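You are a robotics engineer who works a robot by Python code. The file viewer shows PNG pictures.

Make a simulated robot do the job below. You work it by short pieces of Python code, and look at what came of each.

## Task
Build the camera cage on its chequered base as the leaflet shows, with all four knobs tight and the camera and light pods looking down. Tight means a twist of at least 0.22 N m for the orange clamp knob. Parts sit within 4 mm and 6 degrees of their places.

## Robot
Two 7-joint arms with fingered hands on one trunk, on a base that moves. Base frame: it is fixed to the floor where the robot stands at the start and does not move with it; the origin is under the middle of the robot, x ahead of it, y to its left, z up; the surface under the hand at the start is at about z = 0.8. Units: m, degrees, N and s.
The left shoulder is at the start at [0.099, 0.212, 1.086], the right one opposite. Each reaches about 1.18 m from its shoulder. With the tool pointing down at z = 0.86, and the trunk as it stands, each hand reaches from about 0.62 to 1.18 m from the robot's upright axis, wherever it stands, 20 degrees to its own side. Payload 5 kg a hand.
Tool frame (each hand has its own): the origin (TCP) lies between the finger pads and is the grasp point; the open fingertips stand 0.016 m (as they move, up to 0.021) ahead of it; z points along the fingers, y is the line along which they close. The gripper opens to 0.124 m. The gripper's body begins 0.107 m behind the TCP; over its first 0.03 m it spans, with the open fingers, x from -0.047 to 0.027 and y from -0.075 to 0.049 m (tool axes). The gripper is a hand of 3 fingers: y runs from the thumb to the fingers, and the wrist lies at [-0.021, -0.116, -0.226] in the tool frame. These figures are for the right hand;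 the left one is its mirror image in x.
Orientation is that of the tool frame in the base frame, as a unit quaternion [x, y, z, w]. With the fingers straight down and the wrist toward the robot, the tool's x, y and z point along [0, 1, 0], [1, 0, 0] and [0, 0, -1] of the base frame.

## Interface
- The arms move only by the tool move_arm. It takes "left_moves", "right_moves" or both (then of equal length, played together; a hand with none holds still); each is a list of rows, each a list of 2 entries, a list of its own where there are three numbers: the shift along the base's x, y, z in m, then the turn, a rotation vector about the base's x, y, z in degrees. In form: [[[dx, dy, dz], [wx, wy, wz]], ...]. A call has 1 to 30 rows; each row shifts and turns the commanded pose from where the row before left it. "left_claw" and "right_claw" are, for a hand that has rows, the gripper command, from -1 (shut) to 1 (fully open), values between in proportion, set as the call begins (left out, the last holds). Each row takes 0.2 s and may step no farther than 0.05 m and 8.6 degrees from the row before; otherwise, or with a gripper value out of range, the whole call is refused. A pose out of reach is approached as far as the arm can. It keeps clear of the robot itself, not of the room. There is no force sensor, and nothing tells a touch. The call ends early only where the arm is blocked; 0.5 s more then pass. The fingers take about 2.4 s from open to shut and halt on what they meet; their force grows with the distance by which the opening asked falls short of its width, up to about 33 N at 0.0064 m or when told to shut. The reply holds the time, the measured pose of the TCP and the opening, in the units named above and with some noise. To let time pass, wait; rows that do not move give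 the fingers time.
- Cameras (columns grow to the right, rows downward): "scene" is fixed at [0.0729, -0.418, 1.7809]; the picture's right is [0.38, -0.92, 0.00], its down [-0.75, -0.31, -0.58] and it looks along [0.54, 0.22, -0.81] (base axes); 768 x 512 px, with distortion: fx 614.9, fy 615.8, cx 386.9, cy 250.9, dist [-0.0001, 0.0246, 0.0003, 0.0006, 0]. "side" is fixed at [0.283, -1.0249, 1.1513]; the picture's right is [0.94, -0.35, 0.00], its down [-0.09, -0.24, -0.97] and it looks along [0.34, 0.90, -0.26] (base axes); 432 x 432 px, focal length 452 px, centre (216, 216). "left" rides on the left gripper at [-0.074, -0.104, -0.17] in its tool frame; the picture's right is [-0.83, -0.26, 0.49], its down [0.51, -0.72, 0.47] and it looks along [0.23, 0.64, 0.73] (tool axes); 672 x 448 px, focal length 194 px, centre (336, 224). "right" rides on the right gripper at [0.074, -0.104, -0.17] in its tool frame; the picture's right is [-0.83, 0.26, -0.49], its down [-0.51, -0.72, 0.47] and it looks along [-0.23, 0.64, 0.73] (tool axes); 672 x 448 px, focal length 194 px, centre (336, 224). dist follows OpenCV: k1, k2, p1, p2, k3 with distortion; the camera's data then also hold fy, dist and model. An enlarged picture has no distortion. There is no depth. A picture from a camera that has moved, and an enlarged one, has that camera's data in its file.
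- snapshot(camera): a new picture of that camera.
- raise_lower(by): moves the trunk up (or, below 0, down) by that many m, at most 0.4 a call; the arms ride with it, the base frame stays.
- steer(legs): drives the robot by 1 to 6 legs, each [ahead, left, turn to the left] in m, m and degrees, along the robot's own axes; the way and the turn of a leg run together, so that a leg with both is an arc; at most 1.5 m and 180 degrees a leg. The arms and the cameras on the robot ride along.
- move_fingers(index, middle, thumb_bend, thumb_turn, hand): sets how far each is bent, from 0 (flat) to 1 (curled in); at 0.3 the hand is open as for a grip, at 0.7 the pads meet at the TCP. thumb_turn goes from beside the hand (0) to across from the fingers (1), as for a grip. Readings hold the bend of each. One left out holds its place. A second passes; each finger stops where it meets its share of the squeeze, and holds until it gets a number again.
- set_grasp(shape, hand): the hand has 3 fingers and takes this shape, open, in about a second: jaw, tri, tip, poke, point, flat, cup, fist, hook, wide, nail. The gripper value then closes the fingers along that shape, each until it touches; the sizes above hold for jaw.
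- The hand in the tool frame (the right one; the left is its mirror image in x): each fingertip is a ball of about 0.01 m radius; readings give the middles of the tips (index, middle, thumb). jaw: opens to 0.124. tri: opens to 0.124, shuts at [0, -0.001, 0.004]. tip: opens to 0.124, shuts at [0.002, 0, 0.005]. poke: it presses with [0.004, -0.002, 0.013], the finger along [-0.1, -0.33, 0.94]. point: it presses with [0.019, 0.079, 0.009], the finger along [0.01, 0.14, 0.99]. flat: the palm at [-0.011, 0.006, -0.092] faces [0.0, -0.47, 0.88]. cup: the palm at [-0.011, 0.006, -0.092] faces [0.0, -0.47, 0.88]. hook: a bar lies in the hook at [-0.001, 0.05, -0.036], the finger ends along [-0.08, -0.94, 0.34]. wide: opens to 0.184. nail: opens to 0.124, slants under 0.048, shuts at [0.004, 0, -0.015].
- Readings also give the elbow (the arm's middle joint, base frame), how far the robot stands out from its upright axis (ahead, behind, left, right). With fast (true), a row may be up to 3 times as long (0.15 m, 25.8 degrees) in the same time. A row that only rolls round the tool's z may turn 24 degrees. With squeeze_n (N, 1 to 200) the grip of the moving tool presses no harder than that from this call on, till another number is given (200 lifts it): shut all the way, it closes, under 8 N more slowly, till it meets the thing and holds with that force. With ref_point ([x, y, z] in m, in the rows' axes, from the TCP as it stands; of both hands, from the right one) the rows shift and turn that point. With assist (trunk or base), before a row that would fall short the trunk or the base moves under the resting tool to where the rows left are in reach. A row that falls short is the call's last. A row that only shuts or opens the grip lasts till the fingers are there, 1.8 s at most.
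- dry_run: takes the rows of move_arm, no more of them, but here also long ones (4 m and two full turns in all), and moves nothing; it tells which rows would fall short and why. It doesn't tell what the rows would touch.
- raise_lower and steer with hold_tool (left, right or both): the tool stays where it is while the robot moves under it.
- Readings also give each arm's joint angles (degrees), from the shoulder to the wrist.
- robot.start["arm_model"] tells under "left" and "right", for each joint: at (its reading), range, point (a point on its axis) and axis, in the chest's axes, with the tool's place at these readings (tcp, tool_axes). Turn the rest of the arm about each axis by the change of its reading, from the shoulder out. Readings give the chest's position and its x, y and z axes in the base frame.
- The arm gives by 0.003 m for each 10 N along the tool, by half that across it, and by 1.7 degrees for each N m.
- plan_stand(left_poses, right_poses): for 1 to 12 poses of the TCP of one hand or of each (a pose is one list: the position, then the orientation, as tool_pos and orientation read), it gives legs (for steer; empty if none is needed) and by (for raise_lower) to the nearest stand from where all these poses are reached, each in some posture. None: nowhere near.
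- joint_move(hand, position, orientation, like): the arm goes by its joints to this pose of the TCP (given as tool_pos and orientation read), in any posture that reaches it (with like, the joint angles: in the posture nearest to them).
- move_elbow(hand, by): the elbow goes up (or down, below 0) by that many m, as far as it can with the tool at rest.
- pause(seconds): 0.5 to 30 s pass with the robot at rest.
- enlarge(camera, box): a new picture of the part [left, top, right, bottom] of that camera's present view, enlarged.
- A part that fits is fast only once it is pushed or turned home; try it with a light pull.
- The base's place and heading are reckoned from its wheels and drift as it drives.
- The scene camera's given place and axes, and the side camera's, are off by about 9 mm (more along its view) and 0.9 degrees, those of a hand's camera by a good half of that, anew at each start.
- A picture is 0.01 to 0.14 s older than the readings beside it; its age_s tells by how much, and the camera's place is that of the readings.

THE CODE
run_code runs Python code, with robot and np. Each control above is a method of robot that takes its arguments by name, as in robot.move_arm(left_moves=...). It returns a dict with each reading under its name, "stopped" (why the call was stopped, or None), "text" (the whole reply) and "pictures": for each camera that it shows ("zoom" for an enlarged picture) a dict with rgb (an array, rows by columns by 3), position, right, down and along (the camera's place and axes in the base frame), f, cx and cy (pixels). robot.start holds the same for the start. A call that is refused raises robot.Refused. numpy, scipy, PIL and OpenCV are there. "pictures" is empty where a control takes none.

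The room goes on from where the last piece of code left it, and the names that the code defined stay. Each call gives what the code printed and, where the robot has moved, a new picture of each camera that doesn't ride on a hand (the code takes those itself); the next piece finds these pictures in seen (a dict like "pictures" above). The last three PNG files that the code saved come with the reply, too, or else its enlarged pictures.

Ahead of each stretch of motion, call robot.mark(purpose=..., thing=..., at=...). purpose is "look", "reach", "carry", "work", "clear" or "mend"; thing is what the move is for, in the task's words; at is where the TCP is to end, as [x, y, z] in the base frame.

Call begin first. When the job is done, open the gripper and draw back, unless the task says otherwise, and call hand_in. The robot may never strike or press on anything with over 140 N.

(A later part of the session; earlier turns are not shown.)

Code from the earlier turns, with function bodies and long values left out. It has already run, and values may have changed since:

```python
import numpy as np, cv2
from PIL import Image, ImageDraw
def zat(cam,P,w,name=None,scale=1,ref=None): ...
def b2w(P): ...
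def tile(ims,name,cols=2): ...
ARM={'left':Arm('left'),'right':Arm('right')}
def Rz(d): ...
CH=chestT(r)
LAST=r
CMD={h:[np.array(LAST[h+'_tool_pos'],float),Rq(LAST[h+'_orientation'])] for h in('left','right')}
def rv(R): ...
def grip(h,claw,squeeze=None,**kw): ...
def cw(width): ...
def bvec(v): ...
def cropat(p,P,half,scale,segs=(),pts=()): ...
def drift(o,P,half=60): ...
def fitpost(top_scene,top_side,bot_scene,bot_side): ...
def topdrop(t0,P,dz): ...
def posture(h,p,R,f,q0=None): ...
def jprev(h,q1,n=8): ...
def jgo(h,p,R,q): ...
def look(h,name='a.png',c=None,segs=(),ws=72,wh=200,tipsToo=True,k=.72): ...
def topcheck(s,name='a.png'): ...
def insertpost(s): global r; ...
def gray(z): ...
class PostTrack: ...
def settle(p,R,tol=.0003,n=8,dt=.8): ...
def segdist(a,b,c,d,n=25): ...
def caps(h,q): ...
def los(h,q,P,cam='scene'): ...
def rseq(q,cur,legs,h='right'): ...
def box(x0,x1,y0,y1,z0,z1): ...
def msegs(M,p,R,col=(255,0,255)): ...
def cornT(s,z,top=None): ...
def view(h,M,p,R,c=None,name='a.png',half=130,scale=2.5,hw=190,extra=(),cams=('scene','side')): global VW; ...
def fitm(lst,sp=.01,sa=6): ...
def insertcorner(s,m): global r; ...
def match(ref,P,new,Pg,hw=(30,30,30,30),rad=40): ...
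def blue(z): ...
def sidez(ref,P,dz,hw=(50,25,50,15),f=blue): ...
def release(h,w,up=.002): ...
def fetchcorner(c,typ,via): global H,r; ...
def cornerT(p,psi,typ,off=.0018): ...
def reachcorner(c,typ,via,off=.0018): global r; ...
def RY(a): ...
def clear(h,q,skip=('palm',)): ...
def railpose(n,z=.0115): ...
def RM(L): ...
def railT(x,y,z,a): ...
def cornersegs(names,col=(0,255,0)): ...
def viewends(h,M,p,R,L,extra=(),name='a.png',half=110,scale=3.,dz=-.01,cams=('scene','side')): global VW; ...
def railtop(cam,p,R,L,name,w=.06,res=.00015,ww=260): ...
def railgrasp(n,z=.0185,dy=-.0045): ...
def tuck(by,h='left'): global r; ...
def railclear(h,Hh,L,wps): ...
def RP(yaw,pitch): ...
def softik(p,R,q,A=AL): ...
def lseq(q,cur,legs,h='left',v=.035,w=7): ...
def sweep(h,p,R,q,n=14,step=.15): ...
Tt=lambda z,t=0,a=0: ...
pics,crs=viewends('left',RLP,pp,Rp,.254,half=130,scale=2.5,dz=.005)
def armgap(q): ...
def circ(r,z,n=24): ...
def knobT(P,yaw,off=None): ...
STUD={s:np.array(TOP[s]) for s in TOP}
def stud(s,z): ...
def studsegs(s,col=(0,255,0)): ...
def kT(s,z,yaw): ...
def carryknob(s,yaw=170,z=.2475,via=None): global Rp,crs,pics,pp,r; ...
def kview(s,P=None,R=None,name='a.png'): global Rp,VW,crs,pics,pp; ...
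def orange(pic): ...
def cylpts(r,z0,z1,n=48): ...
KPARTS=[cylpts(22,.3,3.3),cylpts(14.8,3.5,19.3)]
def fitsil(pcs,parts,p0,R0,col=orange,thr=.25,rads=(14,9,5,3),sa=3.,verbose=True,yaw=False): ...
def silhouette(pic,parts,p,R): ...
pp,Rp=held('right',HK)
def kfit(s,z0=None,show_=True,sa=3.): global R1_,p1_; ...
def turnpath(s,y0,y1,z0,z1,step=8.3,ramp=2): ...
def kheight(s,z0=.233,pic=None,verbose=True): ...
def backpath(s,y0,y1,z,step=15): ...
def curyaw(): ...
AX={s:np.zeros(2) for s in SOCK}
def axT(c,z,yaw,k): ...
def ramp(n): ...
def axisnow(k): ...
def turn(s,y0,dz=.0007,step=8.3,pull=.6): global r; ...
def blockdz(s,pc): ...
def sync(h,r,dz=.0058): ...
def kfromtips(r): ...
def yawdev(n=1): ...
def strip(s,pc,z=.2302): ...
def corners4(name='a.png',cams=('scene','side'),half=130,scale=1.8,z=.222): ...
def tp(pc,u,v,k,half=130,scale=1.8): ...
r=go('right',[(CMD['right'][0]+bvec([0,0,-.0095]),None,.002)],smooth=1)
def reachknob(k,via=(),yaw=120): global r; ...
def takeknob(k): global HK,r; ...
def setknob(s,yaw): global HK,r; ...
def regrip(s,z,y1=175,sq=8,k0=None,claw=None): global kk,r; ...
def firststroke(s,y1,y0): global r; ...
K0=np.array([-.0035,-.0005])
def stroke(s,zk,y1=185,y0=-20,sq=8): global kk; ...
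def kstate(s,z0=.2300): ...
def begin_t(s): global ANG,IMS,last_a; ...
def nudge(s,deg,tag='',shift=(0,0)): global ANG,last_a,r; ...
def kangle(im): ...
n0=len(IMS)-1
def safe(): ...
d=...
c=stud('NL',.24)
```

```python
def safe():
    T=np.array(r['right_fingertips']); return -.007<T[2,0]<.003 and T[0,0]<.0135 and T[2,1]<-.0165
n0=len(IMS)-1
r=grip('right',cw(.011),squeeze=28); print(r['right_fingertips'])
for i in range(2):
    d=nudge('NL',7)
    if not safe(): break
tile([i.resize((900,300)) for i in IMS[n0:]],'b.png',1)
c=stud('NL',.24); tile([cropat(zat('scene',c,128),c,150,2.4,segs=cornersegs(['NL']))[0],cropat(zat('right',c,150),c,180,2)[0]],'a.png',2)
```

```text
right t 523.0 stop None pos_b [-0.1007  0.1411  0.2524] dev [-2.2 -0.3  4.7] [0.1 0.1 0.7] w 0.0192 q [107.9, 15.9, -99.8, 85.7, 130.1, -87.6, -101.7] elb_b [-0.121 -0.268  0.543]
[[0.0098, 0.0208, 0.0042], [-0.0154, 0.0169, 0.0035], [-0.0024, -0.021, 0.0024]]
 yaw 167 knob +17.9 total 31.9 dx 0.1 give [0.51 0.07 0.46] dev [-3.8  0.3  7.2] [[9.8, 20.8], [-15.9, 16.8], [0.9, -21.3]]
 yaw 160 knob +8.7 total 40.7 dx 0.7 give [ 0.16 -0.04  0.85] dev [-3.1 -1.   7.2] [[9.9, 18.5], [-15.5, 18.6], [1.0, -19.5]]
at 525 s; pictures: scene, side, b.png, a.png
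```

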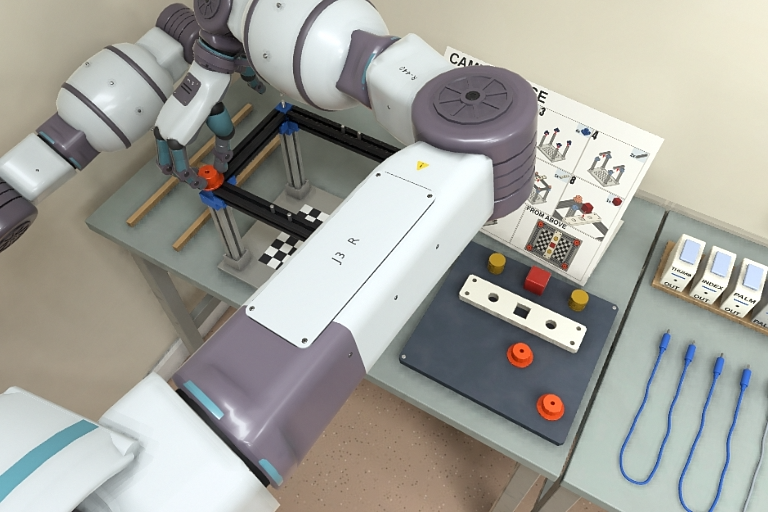

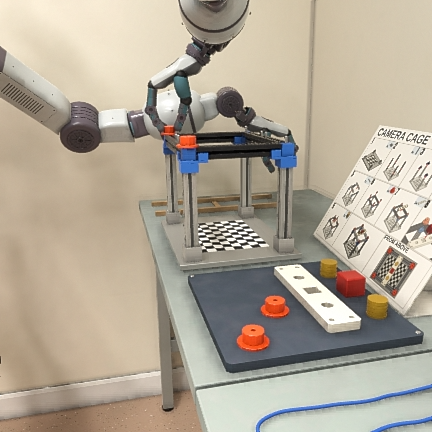

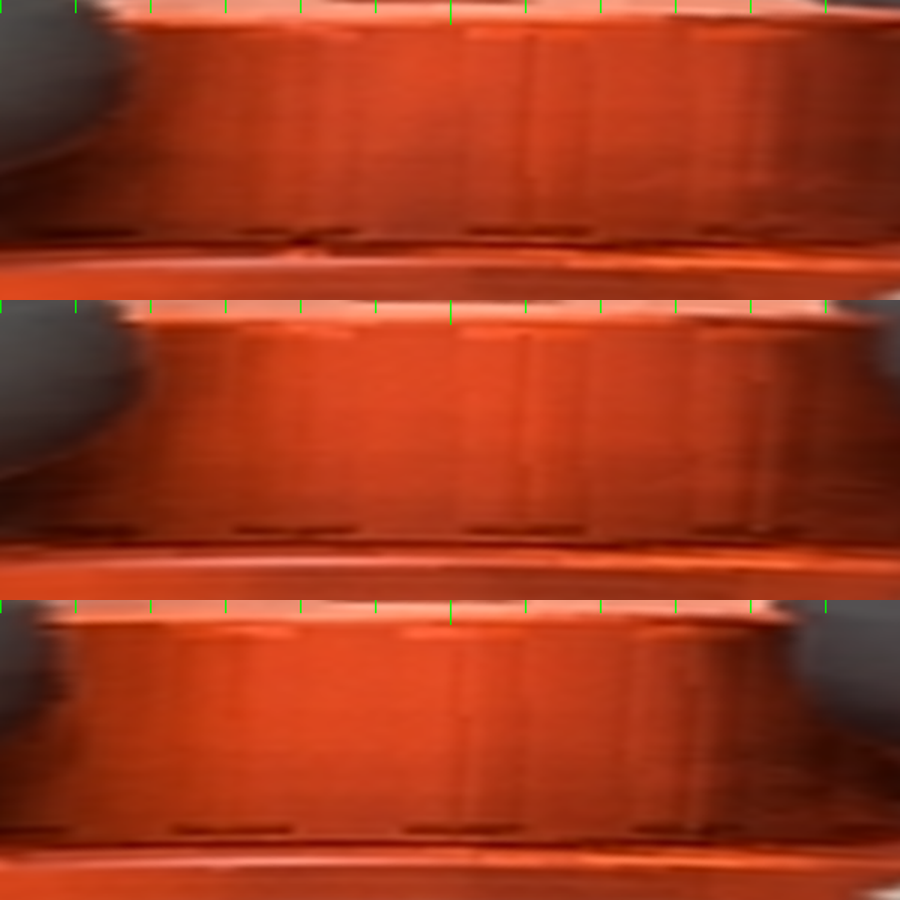

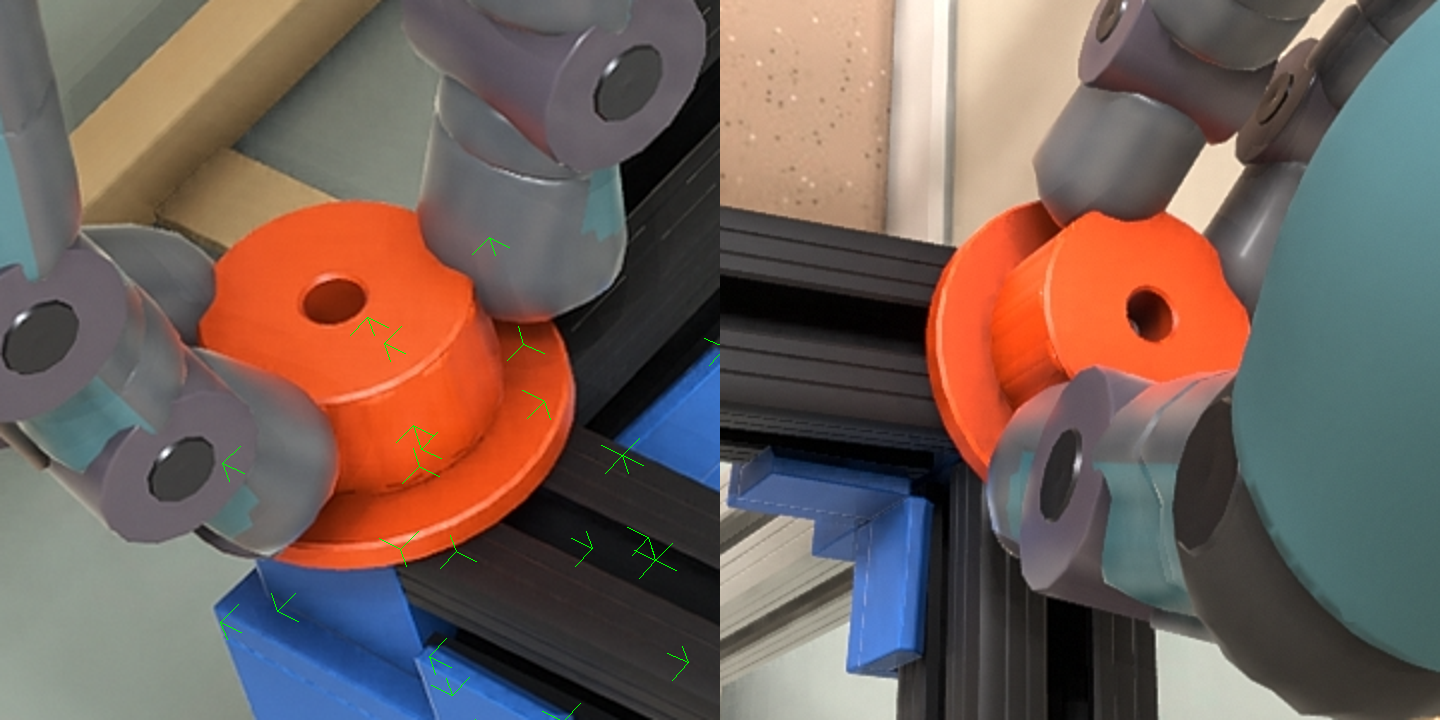

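```python
import inspect
a=robot.snapshot(camera='scene')['pictures']['scene']; b=robot.snapshot(camera='side')['pictures']['side']
Image.fromarray(a['rgb']).resize((1536,1024)).save('a.png'); Image.fromarray(b['rgb']).resize((864,864)).save('b.png')
```

```text
at 525 s; pictures: a.png, b.png
```

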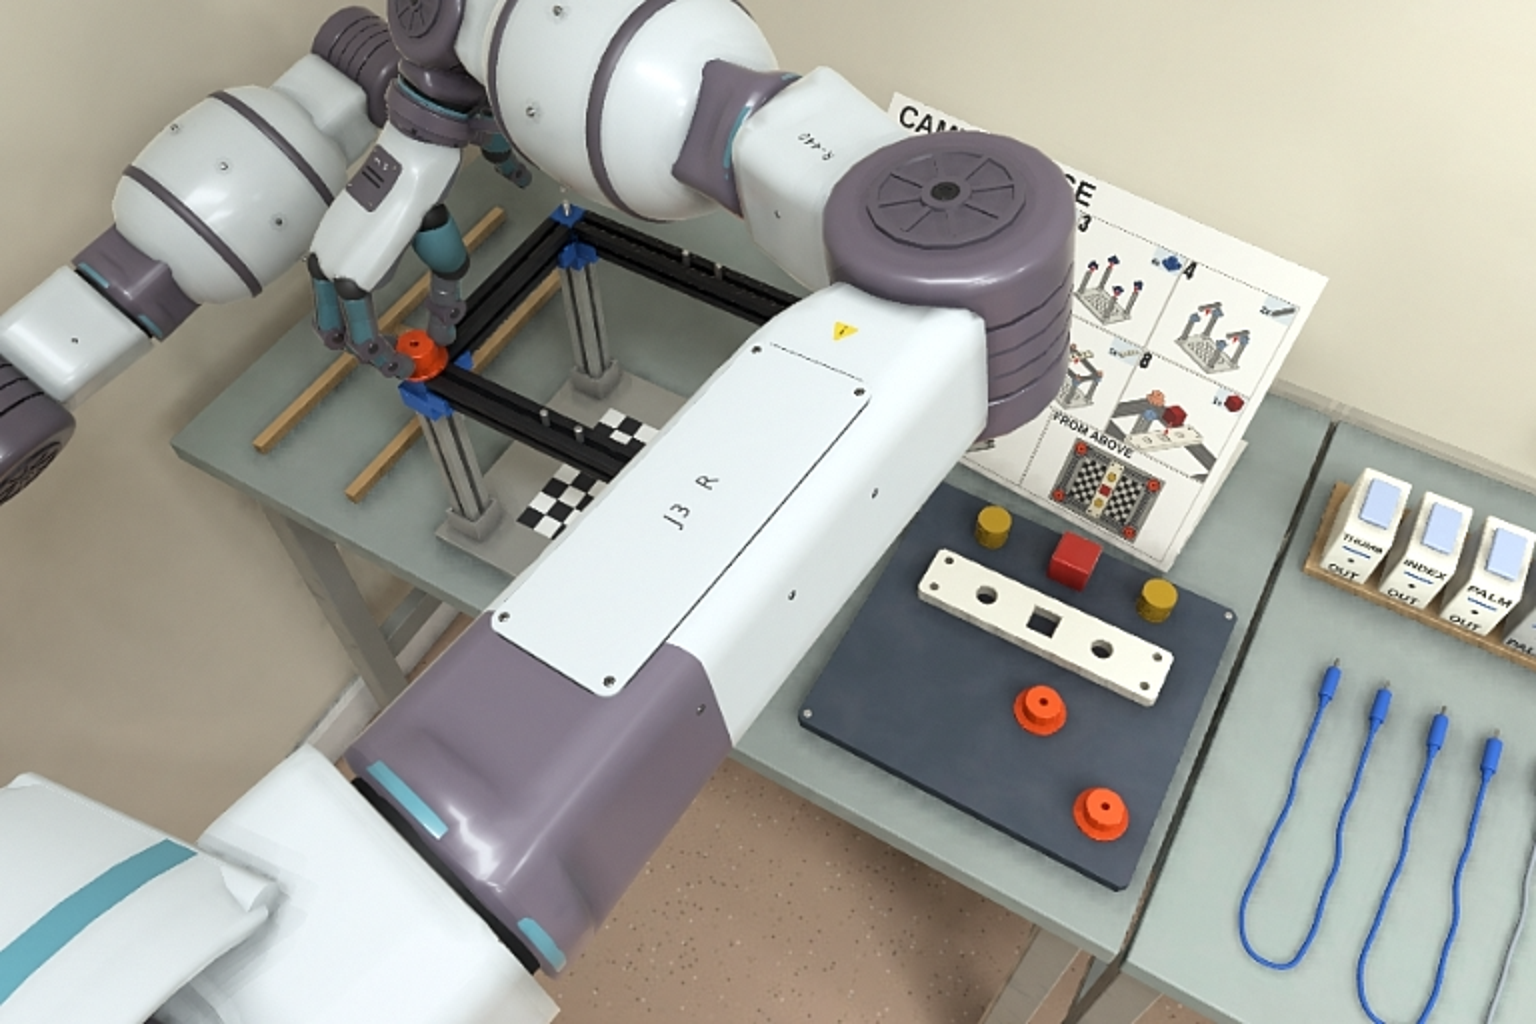

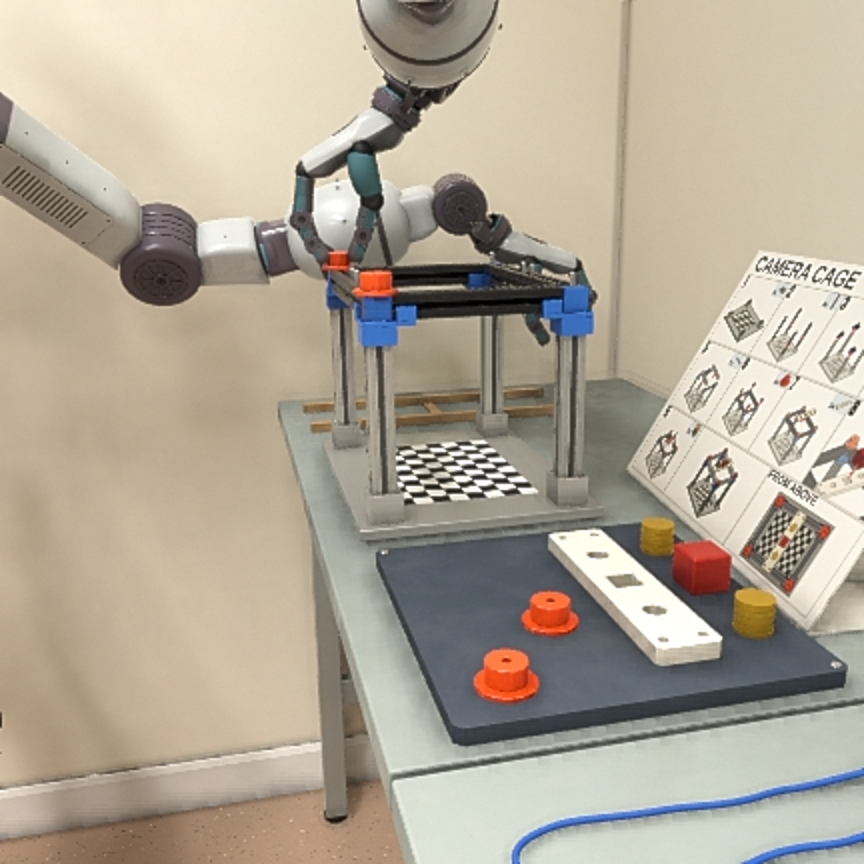

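```python
a,b,e=reachknob(3,[(b2w([-.06,-.16,.33]),RY(150)),(b2w([-.02,-.30,.24]),RY(130))])
```

```text
k marg 25 err 0.000 [  92   63 -108   78  130  -70 -114] elb [ 0.27 -0.62  1.28] los palm 0.024 | palm 0.091
right t 531.6 stop None pos_b [-0.0208 -0.4029  0.0225] dev [-1.6 -0.8  5.9] [ 0.1 -0.1  0.5] w 0.0437 q [92.4, 63.6, -107.3, 78.5, 129.1, -71.2, -114.2] elb_b [-0.313 -0.605  0.462]
at 532 s; pictures: scene, side, a.png
```

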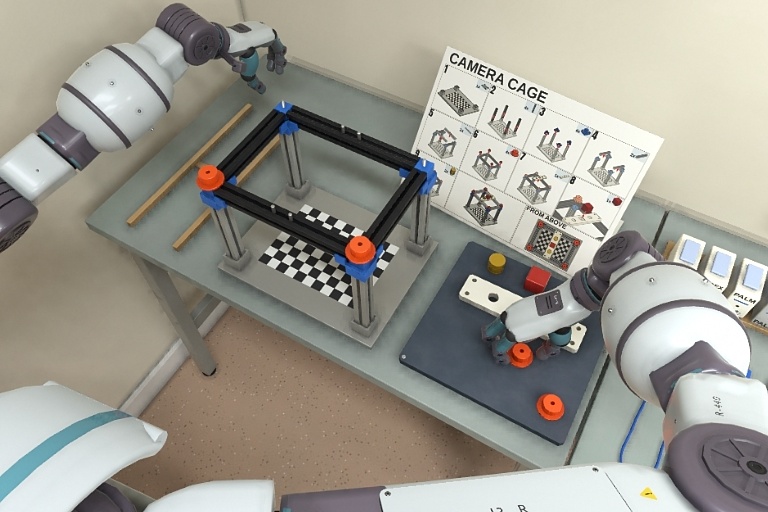

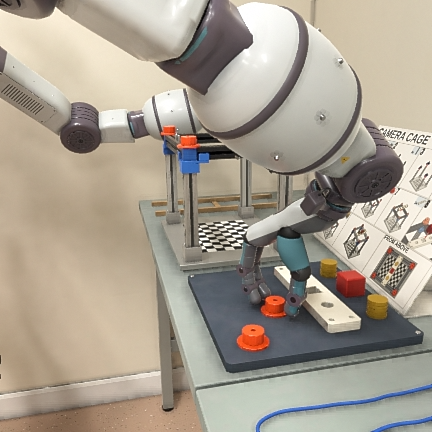

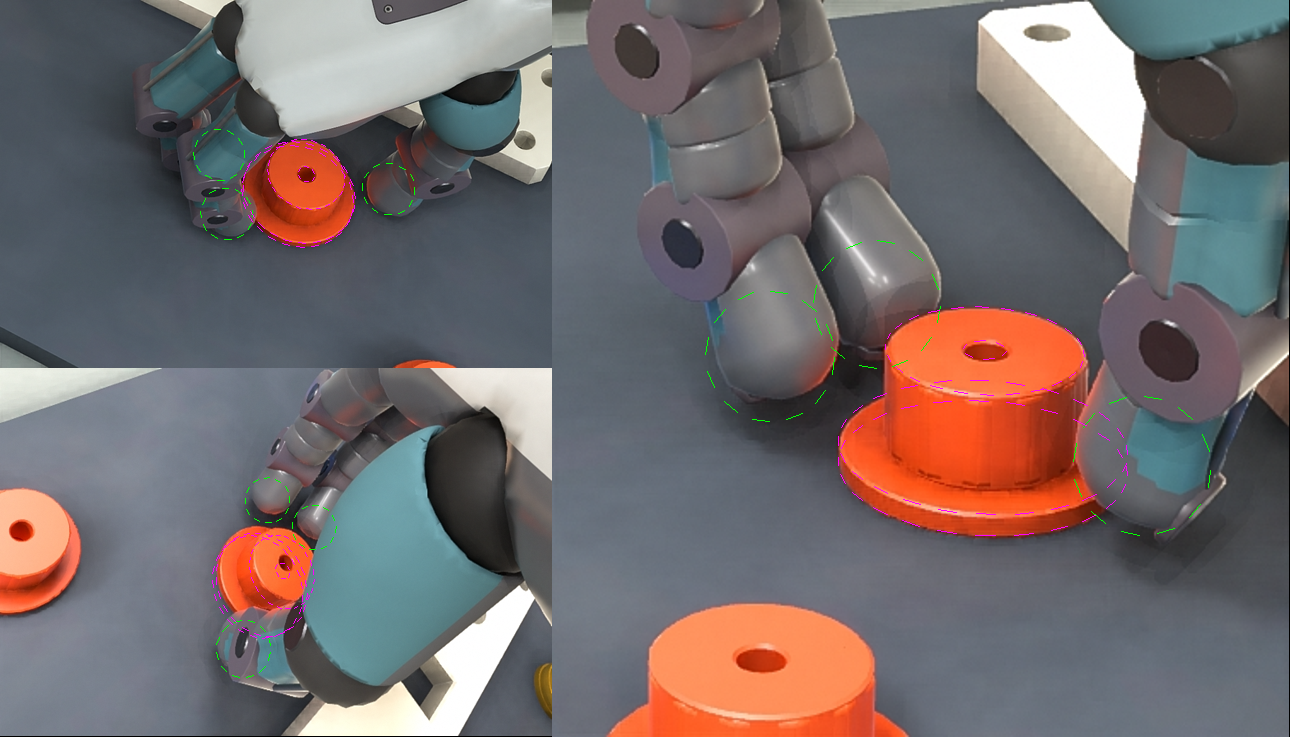

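```python
takeknob(3)
p0,R0=CMD['right']
for yaw in(150,160):
    s='FL'; pT,RT=kT(s,.2475,yaw)
    via=[(b2w([.02,-.26,.30]),RY(135)),(b2w([.06,-.10,.315]),RY(140))]
    wps=[(p0+[0,0,.03],R0,.02),(np.r_[p0[:2]+[0,-.01],b2w([0,0,.22])[2]],Rz(15)@R0)]+via+[(pT+bvec([0,-.05,.028]),Rz(-8)@RT),(pT+[0,0,.014],RT,.025),(pT,RT,.01)]
    legs=[(s,wps)]+[('y%d'%y,[kT(s,.2335,y)]) for y in(120,90,60,30,0,-20,-35,60,165,180)]
    rseq(np.radians(LAST['right_joint angles']),CMD['right'],legs)
```

```text
right t 533.2 stop None pos_b [-0.0227 -0.402   0.0228] dev [-3.4  0.4  6.1] [ 0.  -0.1  0. ] w 0.0201 q [92.5, 63.7, -107.3, 78.5, 129.1, -71.1, -114.2] elb_b [-0.313 -0.605  0.462]
[[0.0089, 0.0179, 0.0057], [-0.0155, 0.0208, 0.0052], [0.0002, -0.0216, 0.0036]] [-5.4  0.4]
   FL marg 21 err 0.000 [ 106    8  -99   48  133  -93 -104] elb [ 0.51 -0.24  1.34] los upper 0.016 | palm 0.099
   y120 marg 23 err 0.000 [ 107   18 -101   64  132  -70  -76] elb [ 0.5  -0.32  1.35] los upper 0.060 | palm 0.099
   y90 marg 32 err 0.000 [ 113   23 -109   78  125  -46  -43] elb [ 0.49 -0.37  1.39] los cam 0.065 | palm 0.099
   y60 marg 16 err 0.000 [ 128   19 -131   89  111  -23    7] elb [ 0.47 -0.34  1.5 ] los upper 0.010 | palm 0.099
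   y30 marg 0 err 0.000 [ 139    5 -147   95   78  -20   79] elb [ 0.45 -0.24  1.59] los upper -0.056 | palm 0.099
   y0 marg 0 err 0.000 [ 140   -1 -145   94   82  -40  105] elb [ 0.45 -0.19  1.59] los upper -0.025 | palm 0.098
   y-20 marg 1 err 0.000 [ 139   -5 -145   89   92  -51  115] elb [ 0.45 -0.15  1.58] los upper -0.004 | palm 0.097
   y-35 marg 2 err 0.000 [ 137   -8 -144   84  100  -60  122] elb [ 0.45 -0.13  1.57] los upper 0.007 | palm 0.096
   y60 marg 0 err 0.000 [ 127   19 -129   89  109  -24    8] elb [ 0.47 -0.35  1.49] los upper 0.016 | palm 0.099
   y165 marg 12 err 0.000 [ 105    3  -99   40  129 -103 -119] elb [ 0.51 -0.2   1.33] los upper -0.014 | palm 0.098
   y180 marg 4 err 0.000 [ 105   -2 -101   34  125 -111 -134] elb [ 0.51 -0.16  1.33] los upper -0.046 | palm 0.097
   FL marg 14 err 0.000 [ 106    5  -99   43  131 -100 -114] elb [ 0.51 -0.21  1.34] los upper -0.004 | palm 0.098
   y120 marg 16 err 0.000 [ 107   18 -100   64  132  -70  -76] elb [ 0.5  -0.32  1.35] los upper 0.060 | palm 0.099
   y90 marg 32 err 0.000 [ 113   23 -109   78  125  -46  -43] elb [ 0.49 -0.37  1.39] los cam 0.065 | palm 0.099
   y60 marg 16 err 0.000 [ 128   19 -131   89  110  -23    7] elb [ 0.47 -0.34  1.5 ] los upper 0.011 | palm 0.099
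   y30 marg 0 err 0.000 [ 139    5 -147   95   78  -20   79] elb [ 0.45 -0.24  1.59] los upper -0.056 | palm 0.099
   y0 marg 0 err 0.000 [ 140   -1 -145   94   82  -40  105] elb [ 0.45 -0.19  1.59] los upper -0.025 | palm 0.098
   y-20 marg 1 err 0.000 [ 139   -5 -145   89   92  -51  115] elb [ 0.45 -0.15  1.58] los upper -0.004 | palm 0.097
   y-35 marg 2 err 0.000 [ 137   -8 -144   84  100  -60  122] elb [ 0.45 -0.13  1.57] los upper 0.007 | palm 0.096
   y60 marg 0 err 0.000 [ 127   19 -129   89  109  -24    8] elb [ 0.47 -0.35  1.49] los upper 0.016 | palm 0.099
   y165 marg 12 err 0.000 [ 105    3  -99   40  129 -103 -119] elb [ 0.51 -0.2   1.33] los upper -0.014 | palm 0.098
   y180 marg 4 err 0.000 [ 105   -2 -101   34  125 -111 -134] elb [ 0.51 -0.16  1.33] los upper -0.046 | palm 0.097
at 533 s; pictures: scene, side
```

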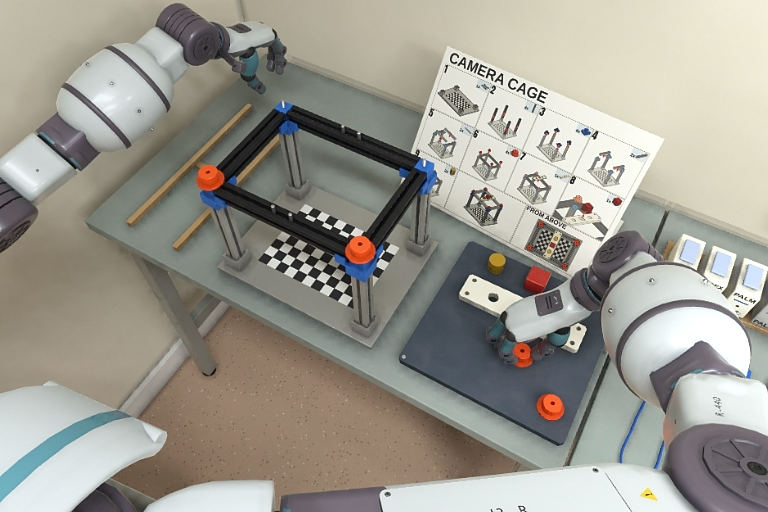

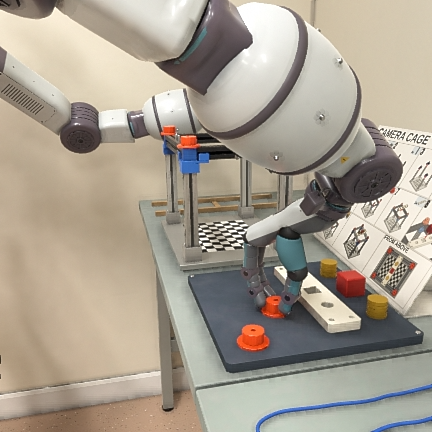

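```python
qL=np.radians(LAST['left_joint angles']); s='FL'
q=np.radians([106,8,-99,48,133,-93,-104])
for y in(150,120,90,60,30,0,-20):
    q,e=ARM['right'].ik(*kT(s,.2335,y),q,CH,n=60); print(y,np.round(np.degrees(q)),round(e,4),armgap(q))
    assert armgap(q)[0]>.02
carryknob('FL',yaw=145,via=[(b2w([.02,-.26,.30]),RY(135)),(b2w([.06,-.10,.315]),RY(138))])
p1_,R1_=fitsil(pics[:2],KPARTS,pp,Rp,rads=(20,12,7,3),sa=2); kview(s,p1_,R1_)
```

```text
150 [ 105.    8.  -99.   48.  132.  -92. -105.] 0.0 (np.float64(0.08895391965752057), 'palm/cam')
120 [ 107.   18. -101.   64.  132.  -70.  -76.] 0.0 (np.float64(0.07811768794274458), 'palm/cam')
90 [ 113.   23. -109.   78.  125.  -46.  -43.] 0.0 (np.float64(0.07127126127342742), 'palm/cam')
60 [ 128.   18. -131.   89.  111.  -23.    6.] 0.0 (np.float64(0.07101634685385055), 'palm/cam')
30 [ 139.    5. -147.   95.   78.  -20.   79.] 0.0 (np.float64(0.0774578276325024), 'palm/cam')
0 [ 139.    0. -144.   94.   81.  -40.  105.] 0.0 (np.float64(0.08812316991560844), 'palm/cam')
-20 [ 138.   -4. -144.   89.   91.  -52.  115.] 0.0 (np.float64(0.09588758940588708), 'palm/cam')
   FL marg 22 err 0.000 [106  10 -99  51 133 -90 -99] elb [ 0.51 -0.26  1.35] los upper 0.026 | palm 0.099
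right t 538.7 stop None pos_b [0.0961 0.1358 0.2714] dev [-1.3  0.4  6.6] [ 0.5 -0.3 -0.6] w 0.0201 q [106.7, 10.5, -98.8, 51.9, 133.5, -88.8, -98.8] elb_b [-0.118 -0.221  0.534]
[[0.0089, 0.0179, 0.0057], [-0.0155, 0.0208, 0.0052], [0.0002, -0.0216, 0.0036]]
at [0.1006 0.14   0.2467] shift [ 0.4 -0.2 -0.8] tilt_b [-0.8 -0.1] n [np.int64(36), np.int64(20)] med 0.5
at 539 s; pictures: scene, side, a.png
```

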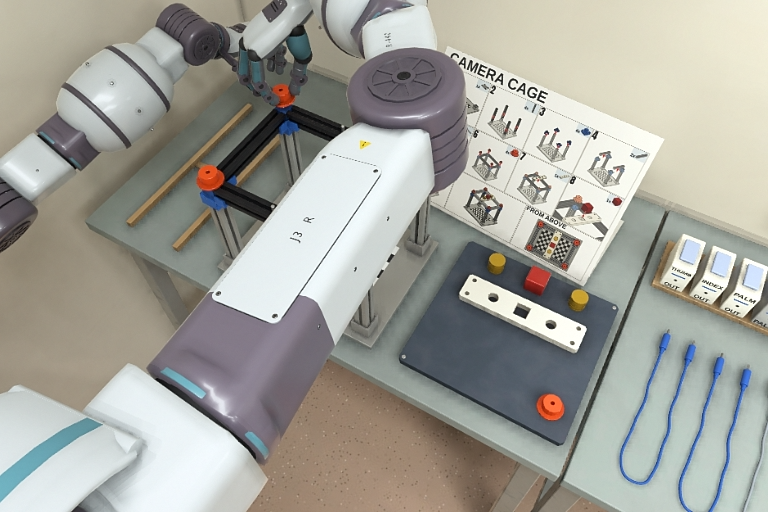

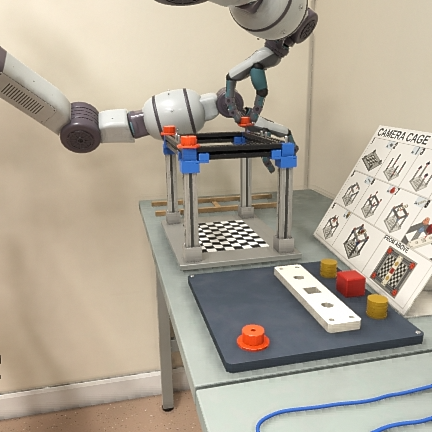

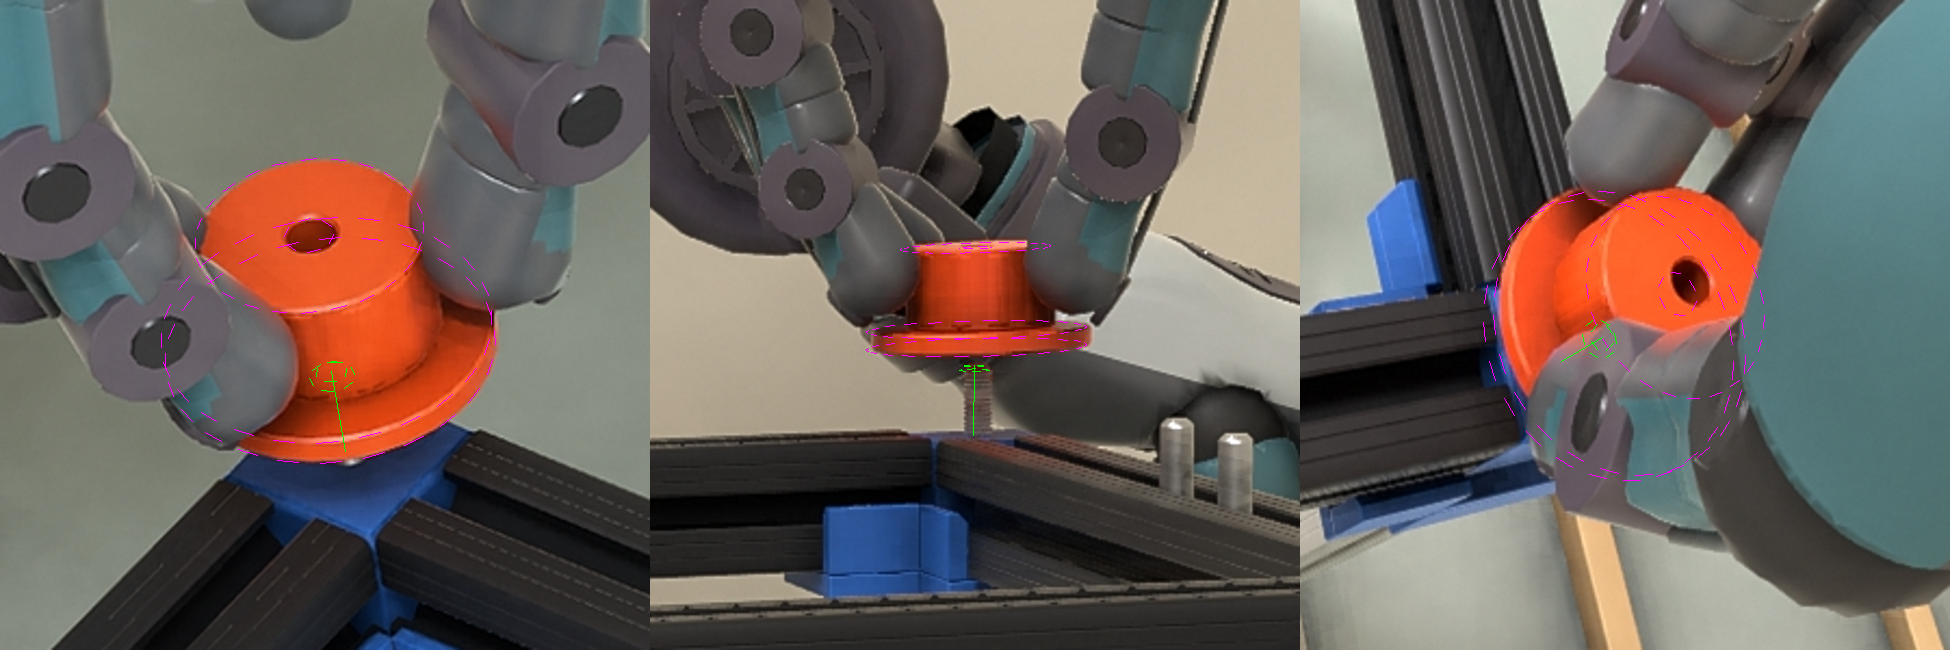

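```python
setknob('FL',145)
def rowsof(h,path):
    p,R=CMD[h]; out=[]
    for p1,R1 in path:
        out.append([(p1-p).tolist(),np.degrees(rv(R1@R.T)).tolist()]); p,R=p1,R1
    return out
d=robot.dry_run(right_moves=rowsof('right',turnpath('FL',145,-20,.2330,.2320))); print(d['text'][:1500])
```

```text
right t 540.3 stop None pos_b [0.0952 0.1358 0.2578] dev [-2.   0.3  6.1] [ 0.2 -0.3 -0.3] w 0.02 q [105.6, 10.0, -98.7, 50.9, 133.0, -89.2, -99.4] elb_b [-0.119 -0.217  0.528]
[[0.0089, 0.0179, 0.0057], [-0.0155, 0.0208, 0.0052], [0.0002, -0.0216, 0.0036]] [-5.4  0.4]
at [0.0984 0.1392 0.2352] shift [-1.8 -1.   0.2] tilt_b [-0.  -3.4] n [np.int64(38), np.int64(21)] med 0.25
every row is in reach
right fingertips at the last pose, as now bent (base frame): [[0.793, 0.07, 1.065], [0.785, 0.047, 1.065], [0.754, 0.081, 1.065]]
at 540 s; pictures: scene, side, a.png
```

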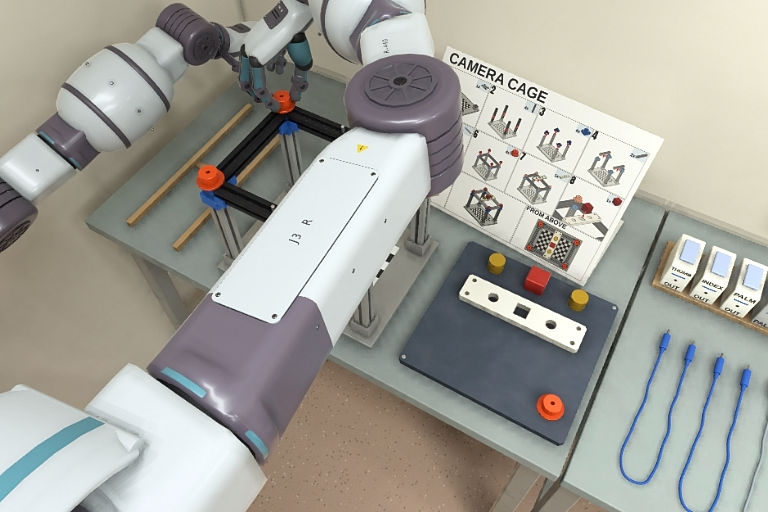

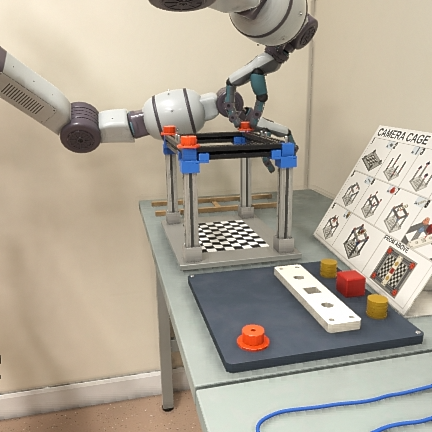

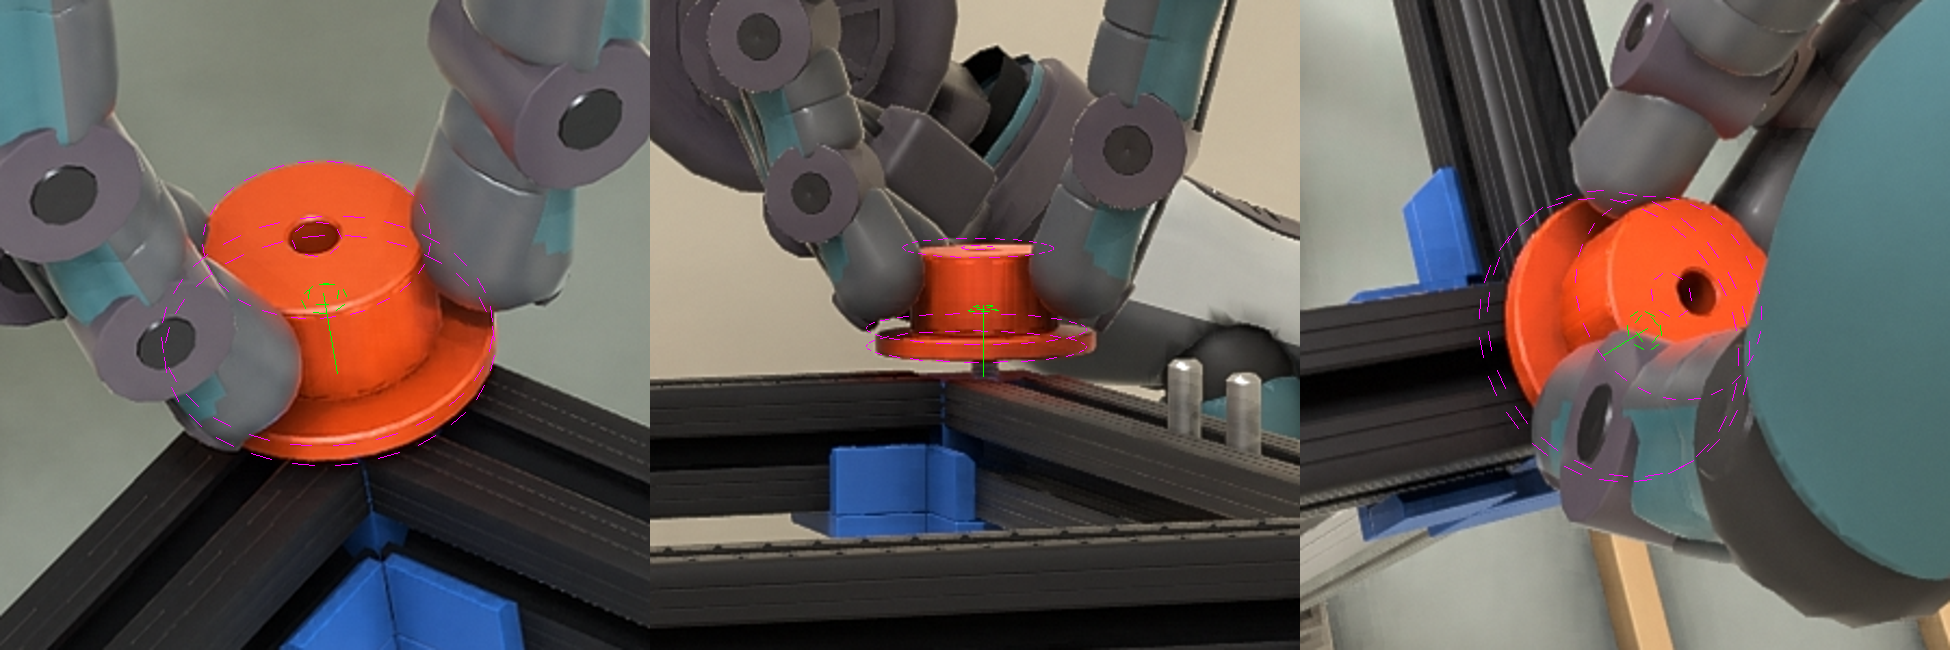

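```python
AX['FL']=np.array([.0006,0.])
zk=firststroke('FL',145,-20); kview('FL',stud('FL',zk))
```

```text
right t 545.1 stop None pos_b [0.1009 0.1448 0.2549] dev [-1.  -0.3  4.7] [ 0.1  0.  -0.2] w 0.02 q [121.4, 11.1, -117.8, 90.1, 69.1, -76.1, 111.7] elb_b [-0.131 -0.23   0.648]
[[0.0089, 0.0168, 0.0043], [-0.0155, 0.0208, 0.0052], [0.0002, -0.0216, 0.0036]]
FL knob base z 233.73 mm  dx -0.2  tilt 0.8  n 20
at 545 s; pictures: scene, side, a.png
```

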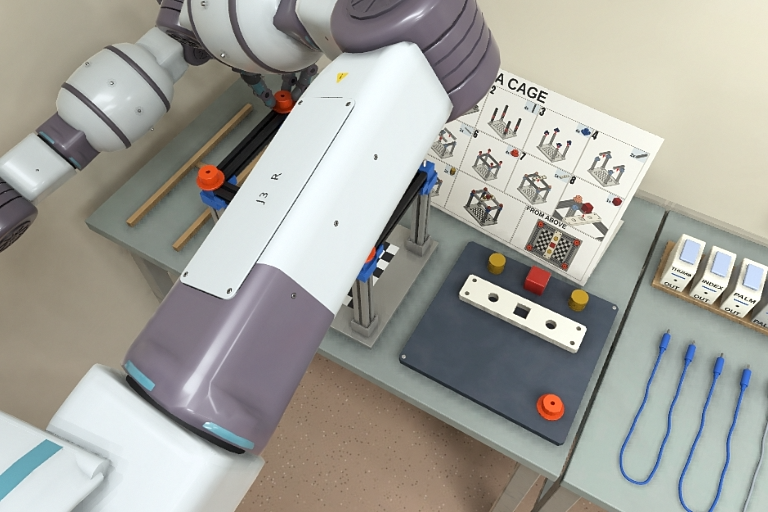

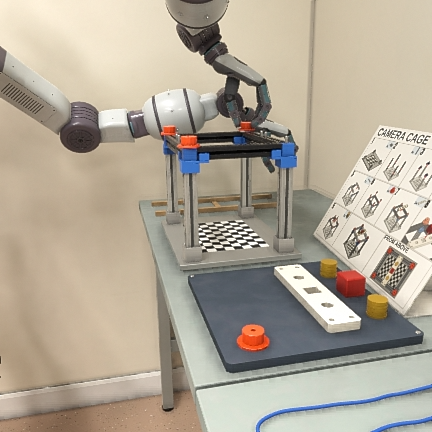

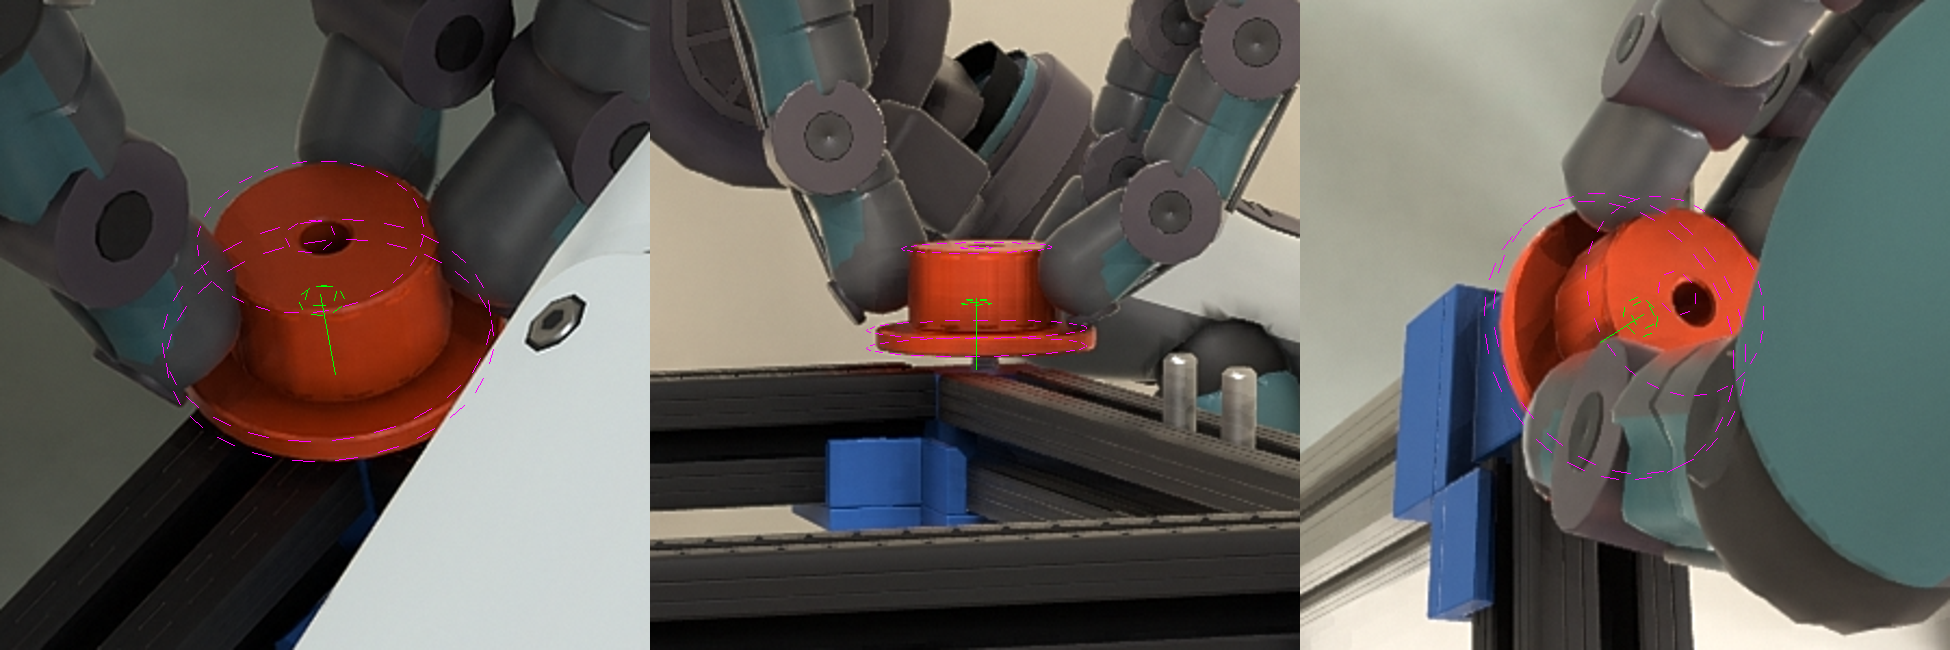

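```python
AX['FL']=np.array([0.,0.])
d=robot.dry_run(right_moves=rowsof('right',[axT(STUD['FL'],.234,y,K0) for y in np.linspace(-12,172,24)])); print(d['text'][:600])
z,pc=stroke('FL',.2342,160,-25); kview('FL',stud('FL',z))
```

```text
every row is in reach
right fingertips at the last pose, as now bent (base frame): [[0.751, 0.058, 1.066], [0.754, 0.084, 1.066], [0.791, 0.057, 1.067]]
 grip t 551.0 k [-3.6  1.5] axis off [-1.8  0.8] dev [-2.  -0.   6.9] [[0.0085, 0.021, 0.0052], [-0.0154, 0.0213, 0.0052], [0.0002, -0.0211, 0.0034]]
right t 556.5 stop None pos_b [0.0983 0.1437 0.2578] dev [-1.3 -0.7  6.5] [-0.1 -0.2  0.1] w 0.021 q [120.6, 10.4, -116.5, 88.8, 70.4, -80.1, 114.0] elb_b [-0.131 -0.223  0.641]
 k [-3.6  2.1] [[0.0087, 0.0208, 0.0048], [-0.0158, 0.0209, 0.0034], [-0.0004, -0.0201, 0.0035]]
FL knob base z 233.26 mm  dx 2.0  tilt -0.1  n 21
   corner moved [-0.82  0.    0.  ] net z 233.25
at 557 s; pictures: scene, side, a.png
```

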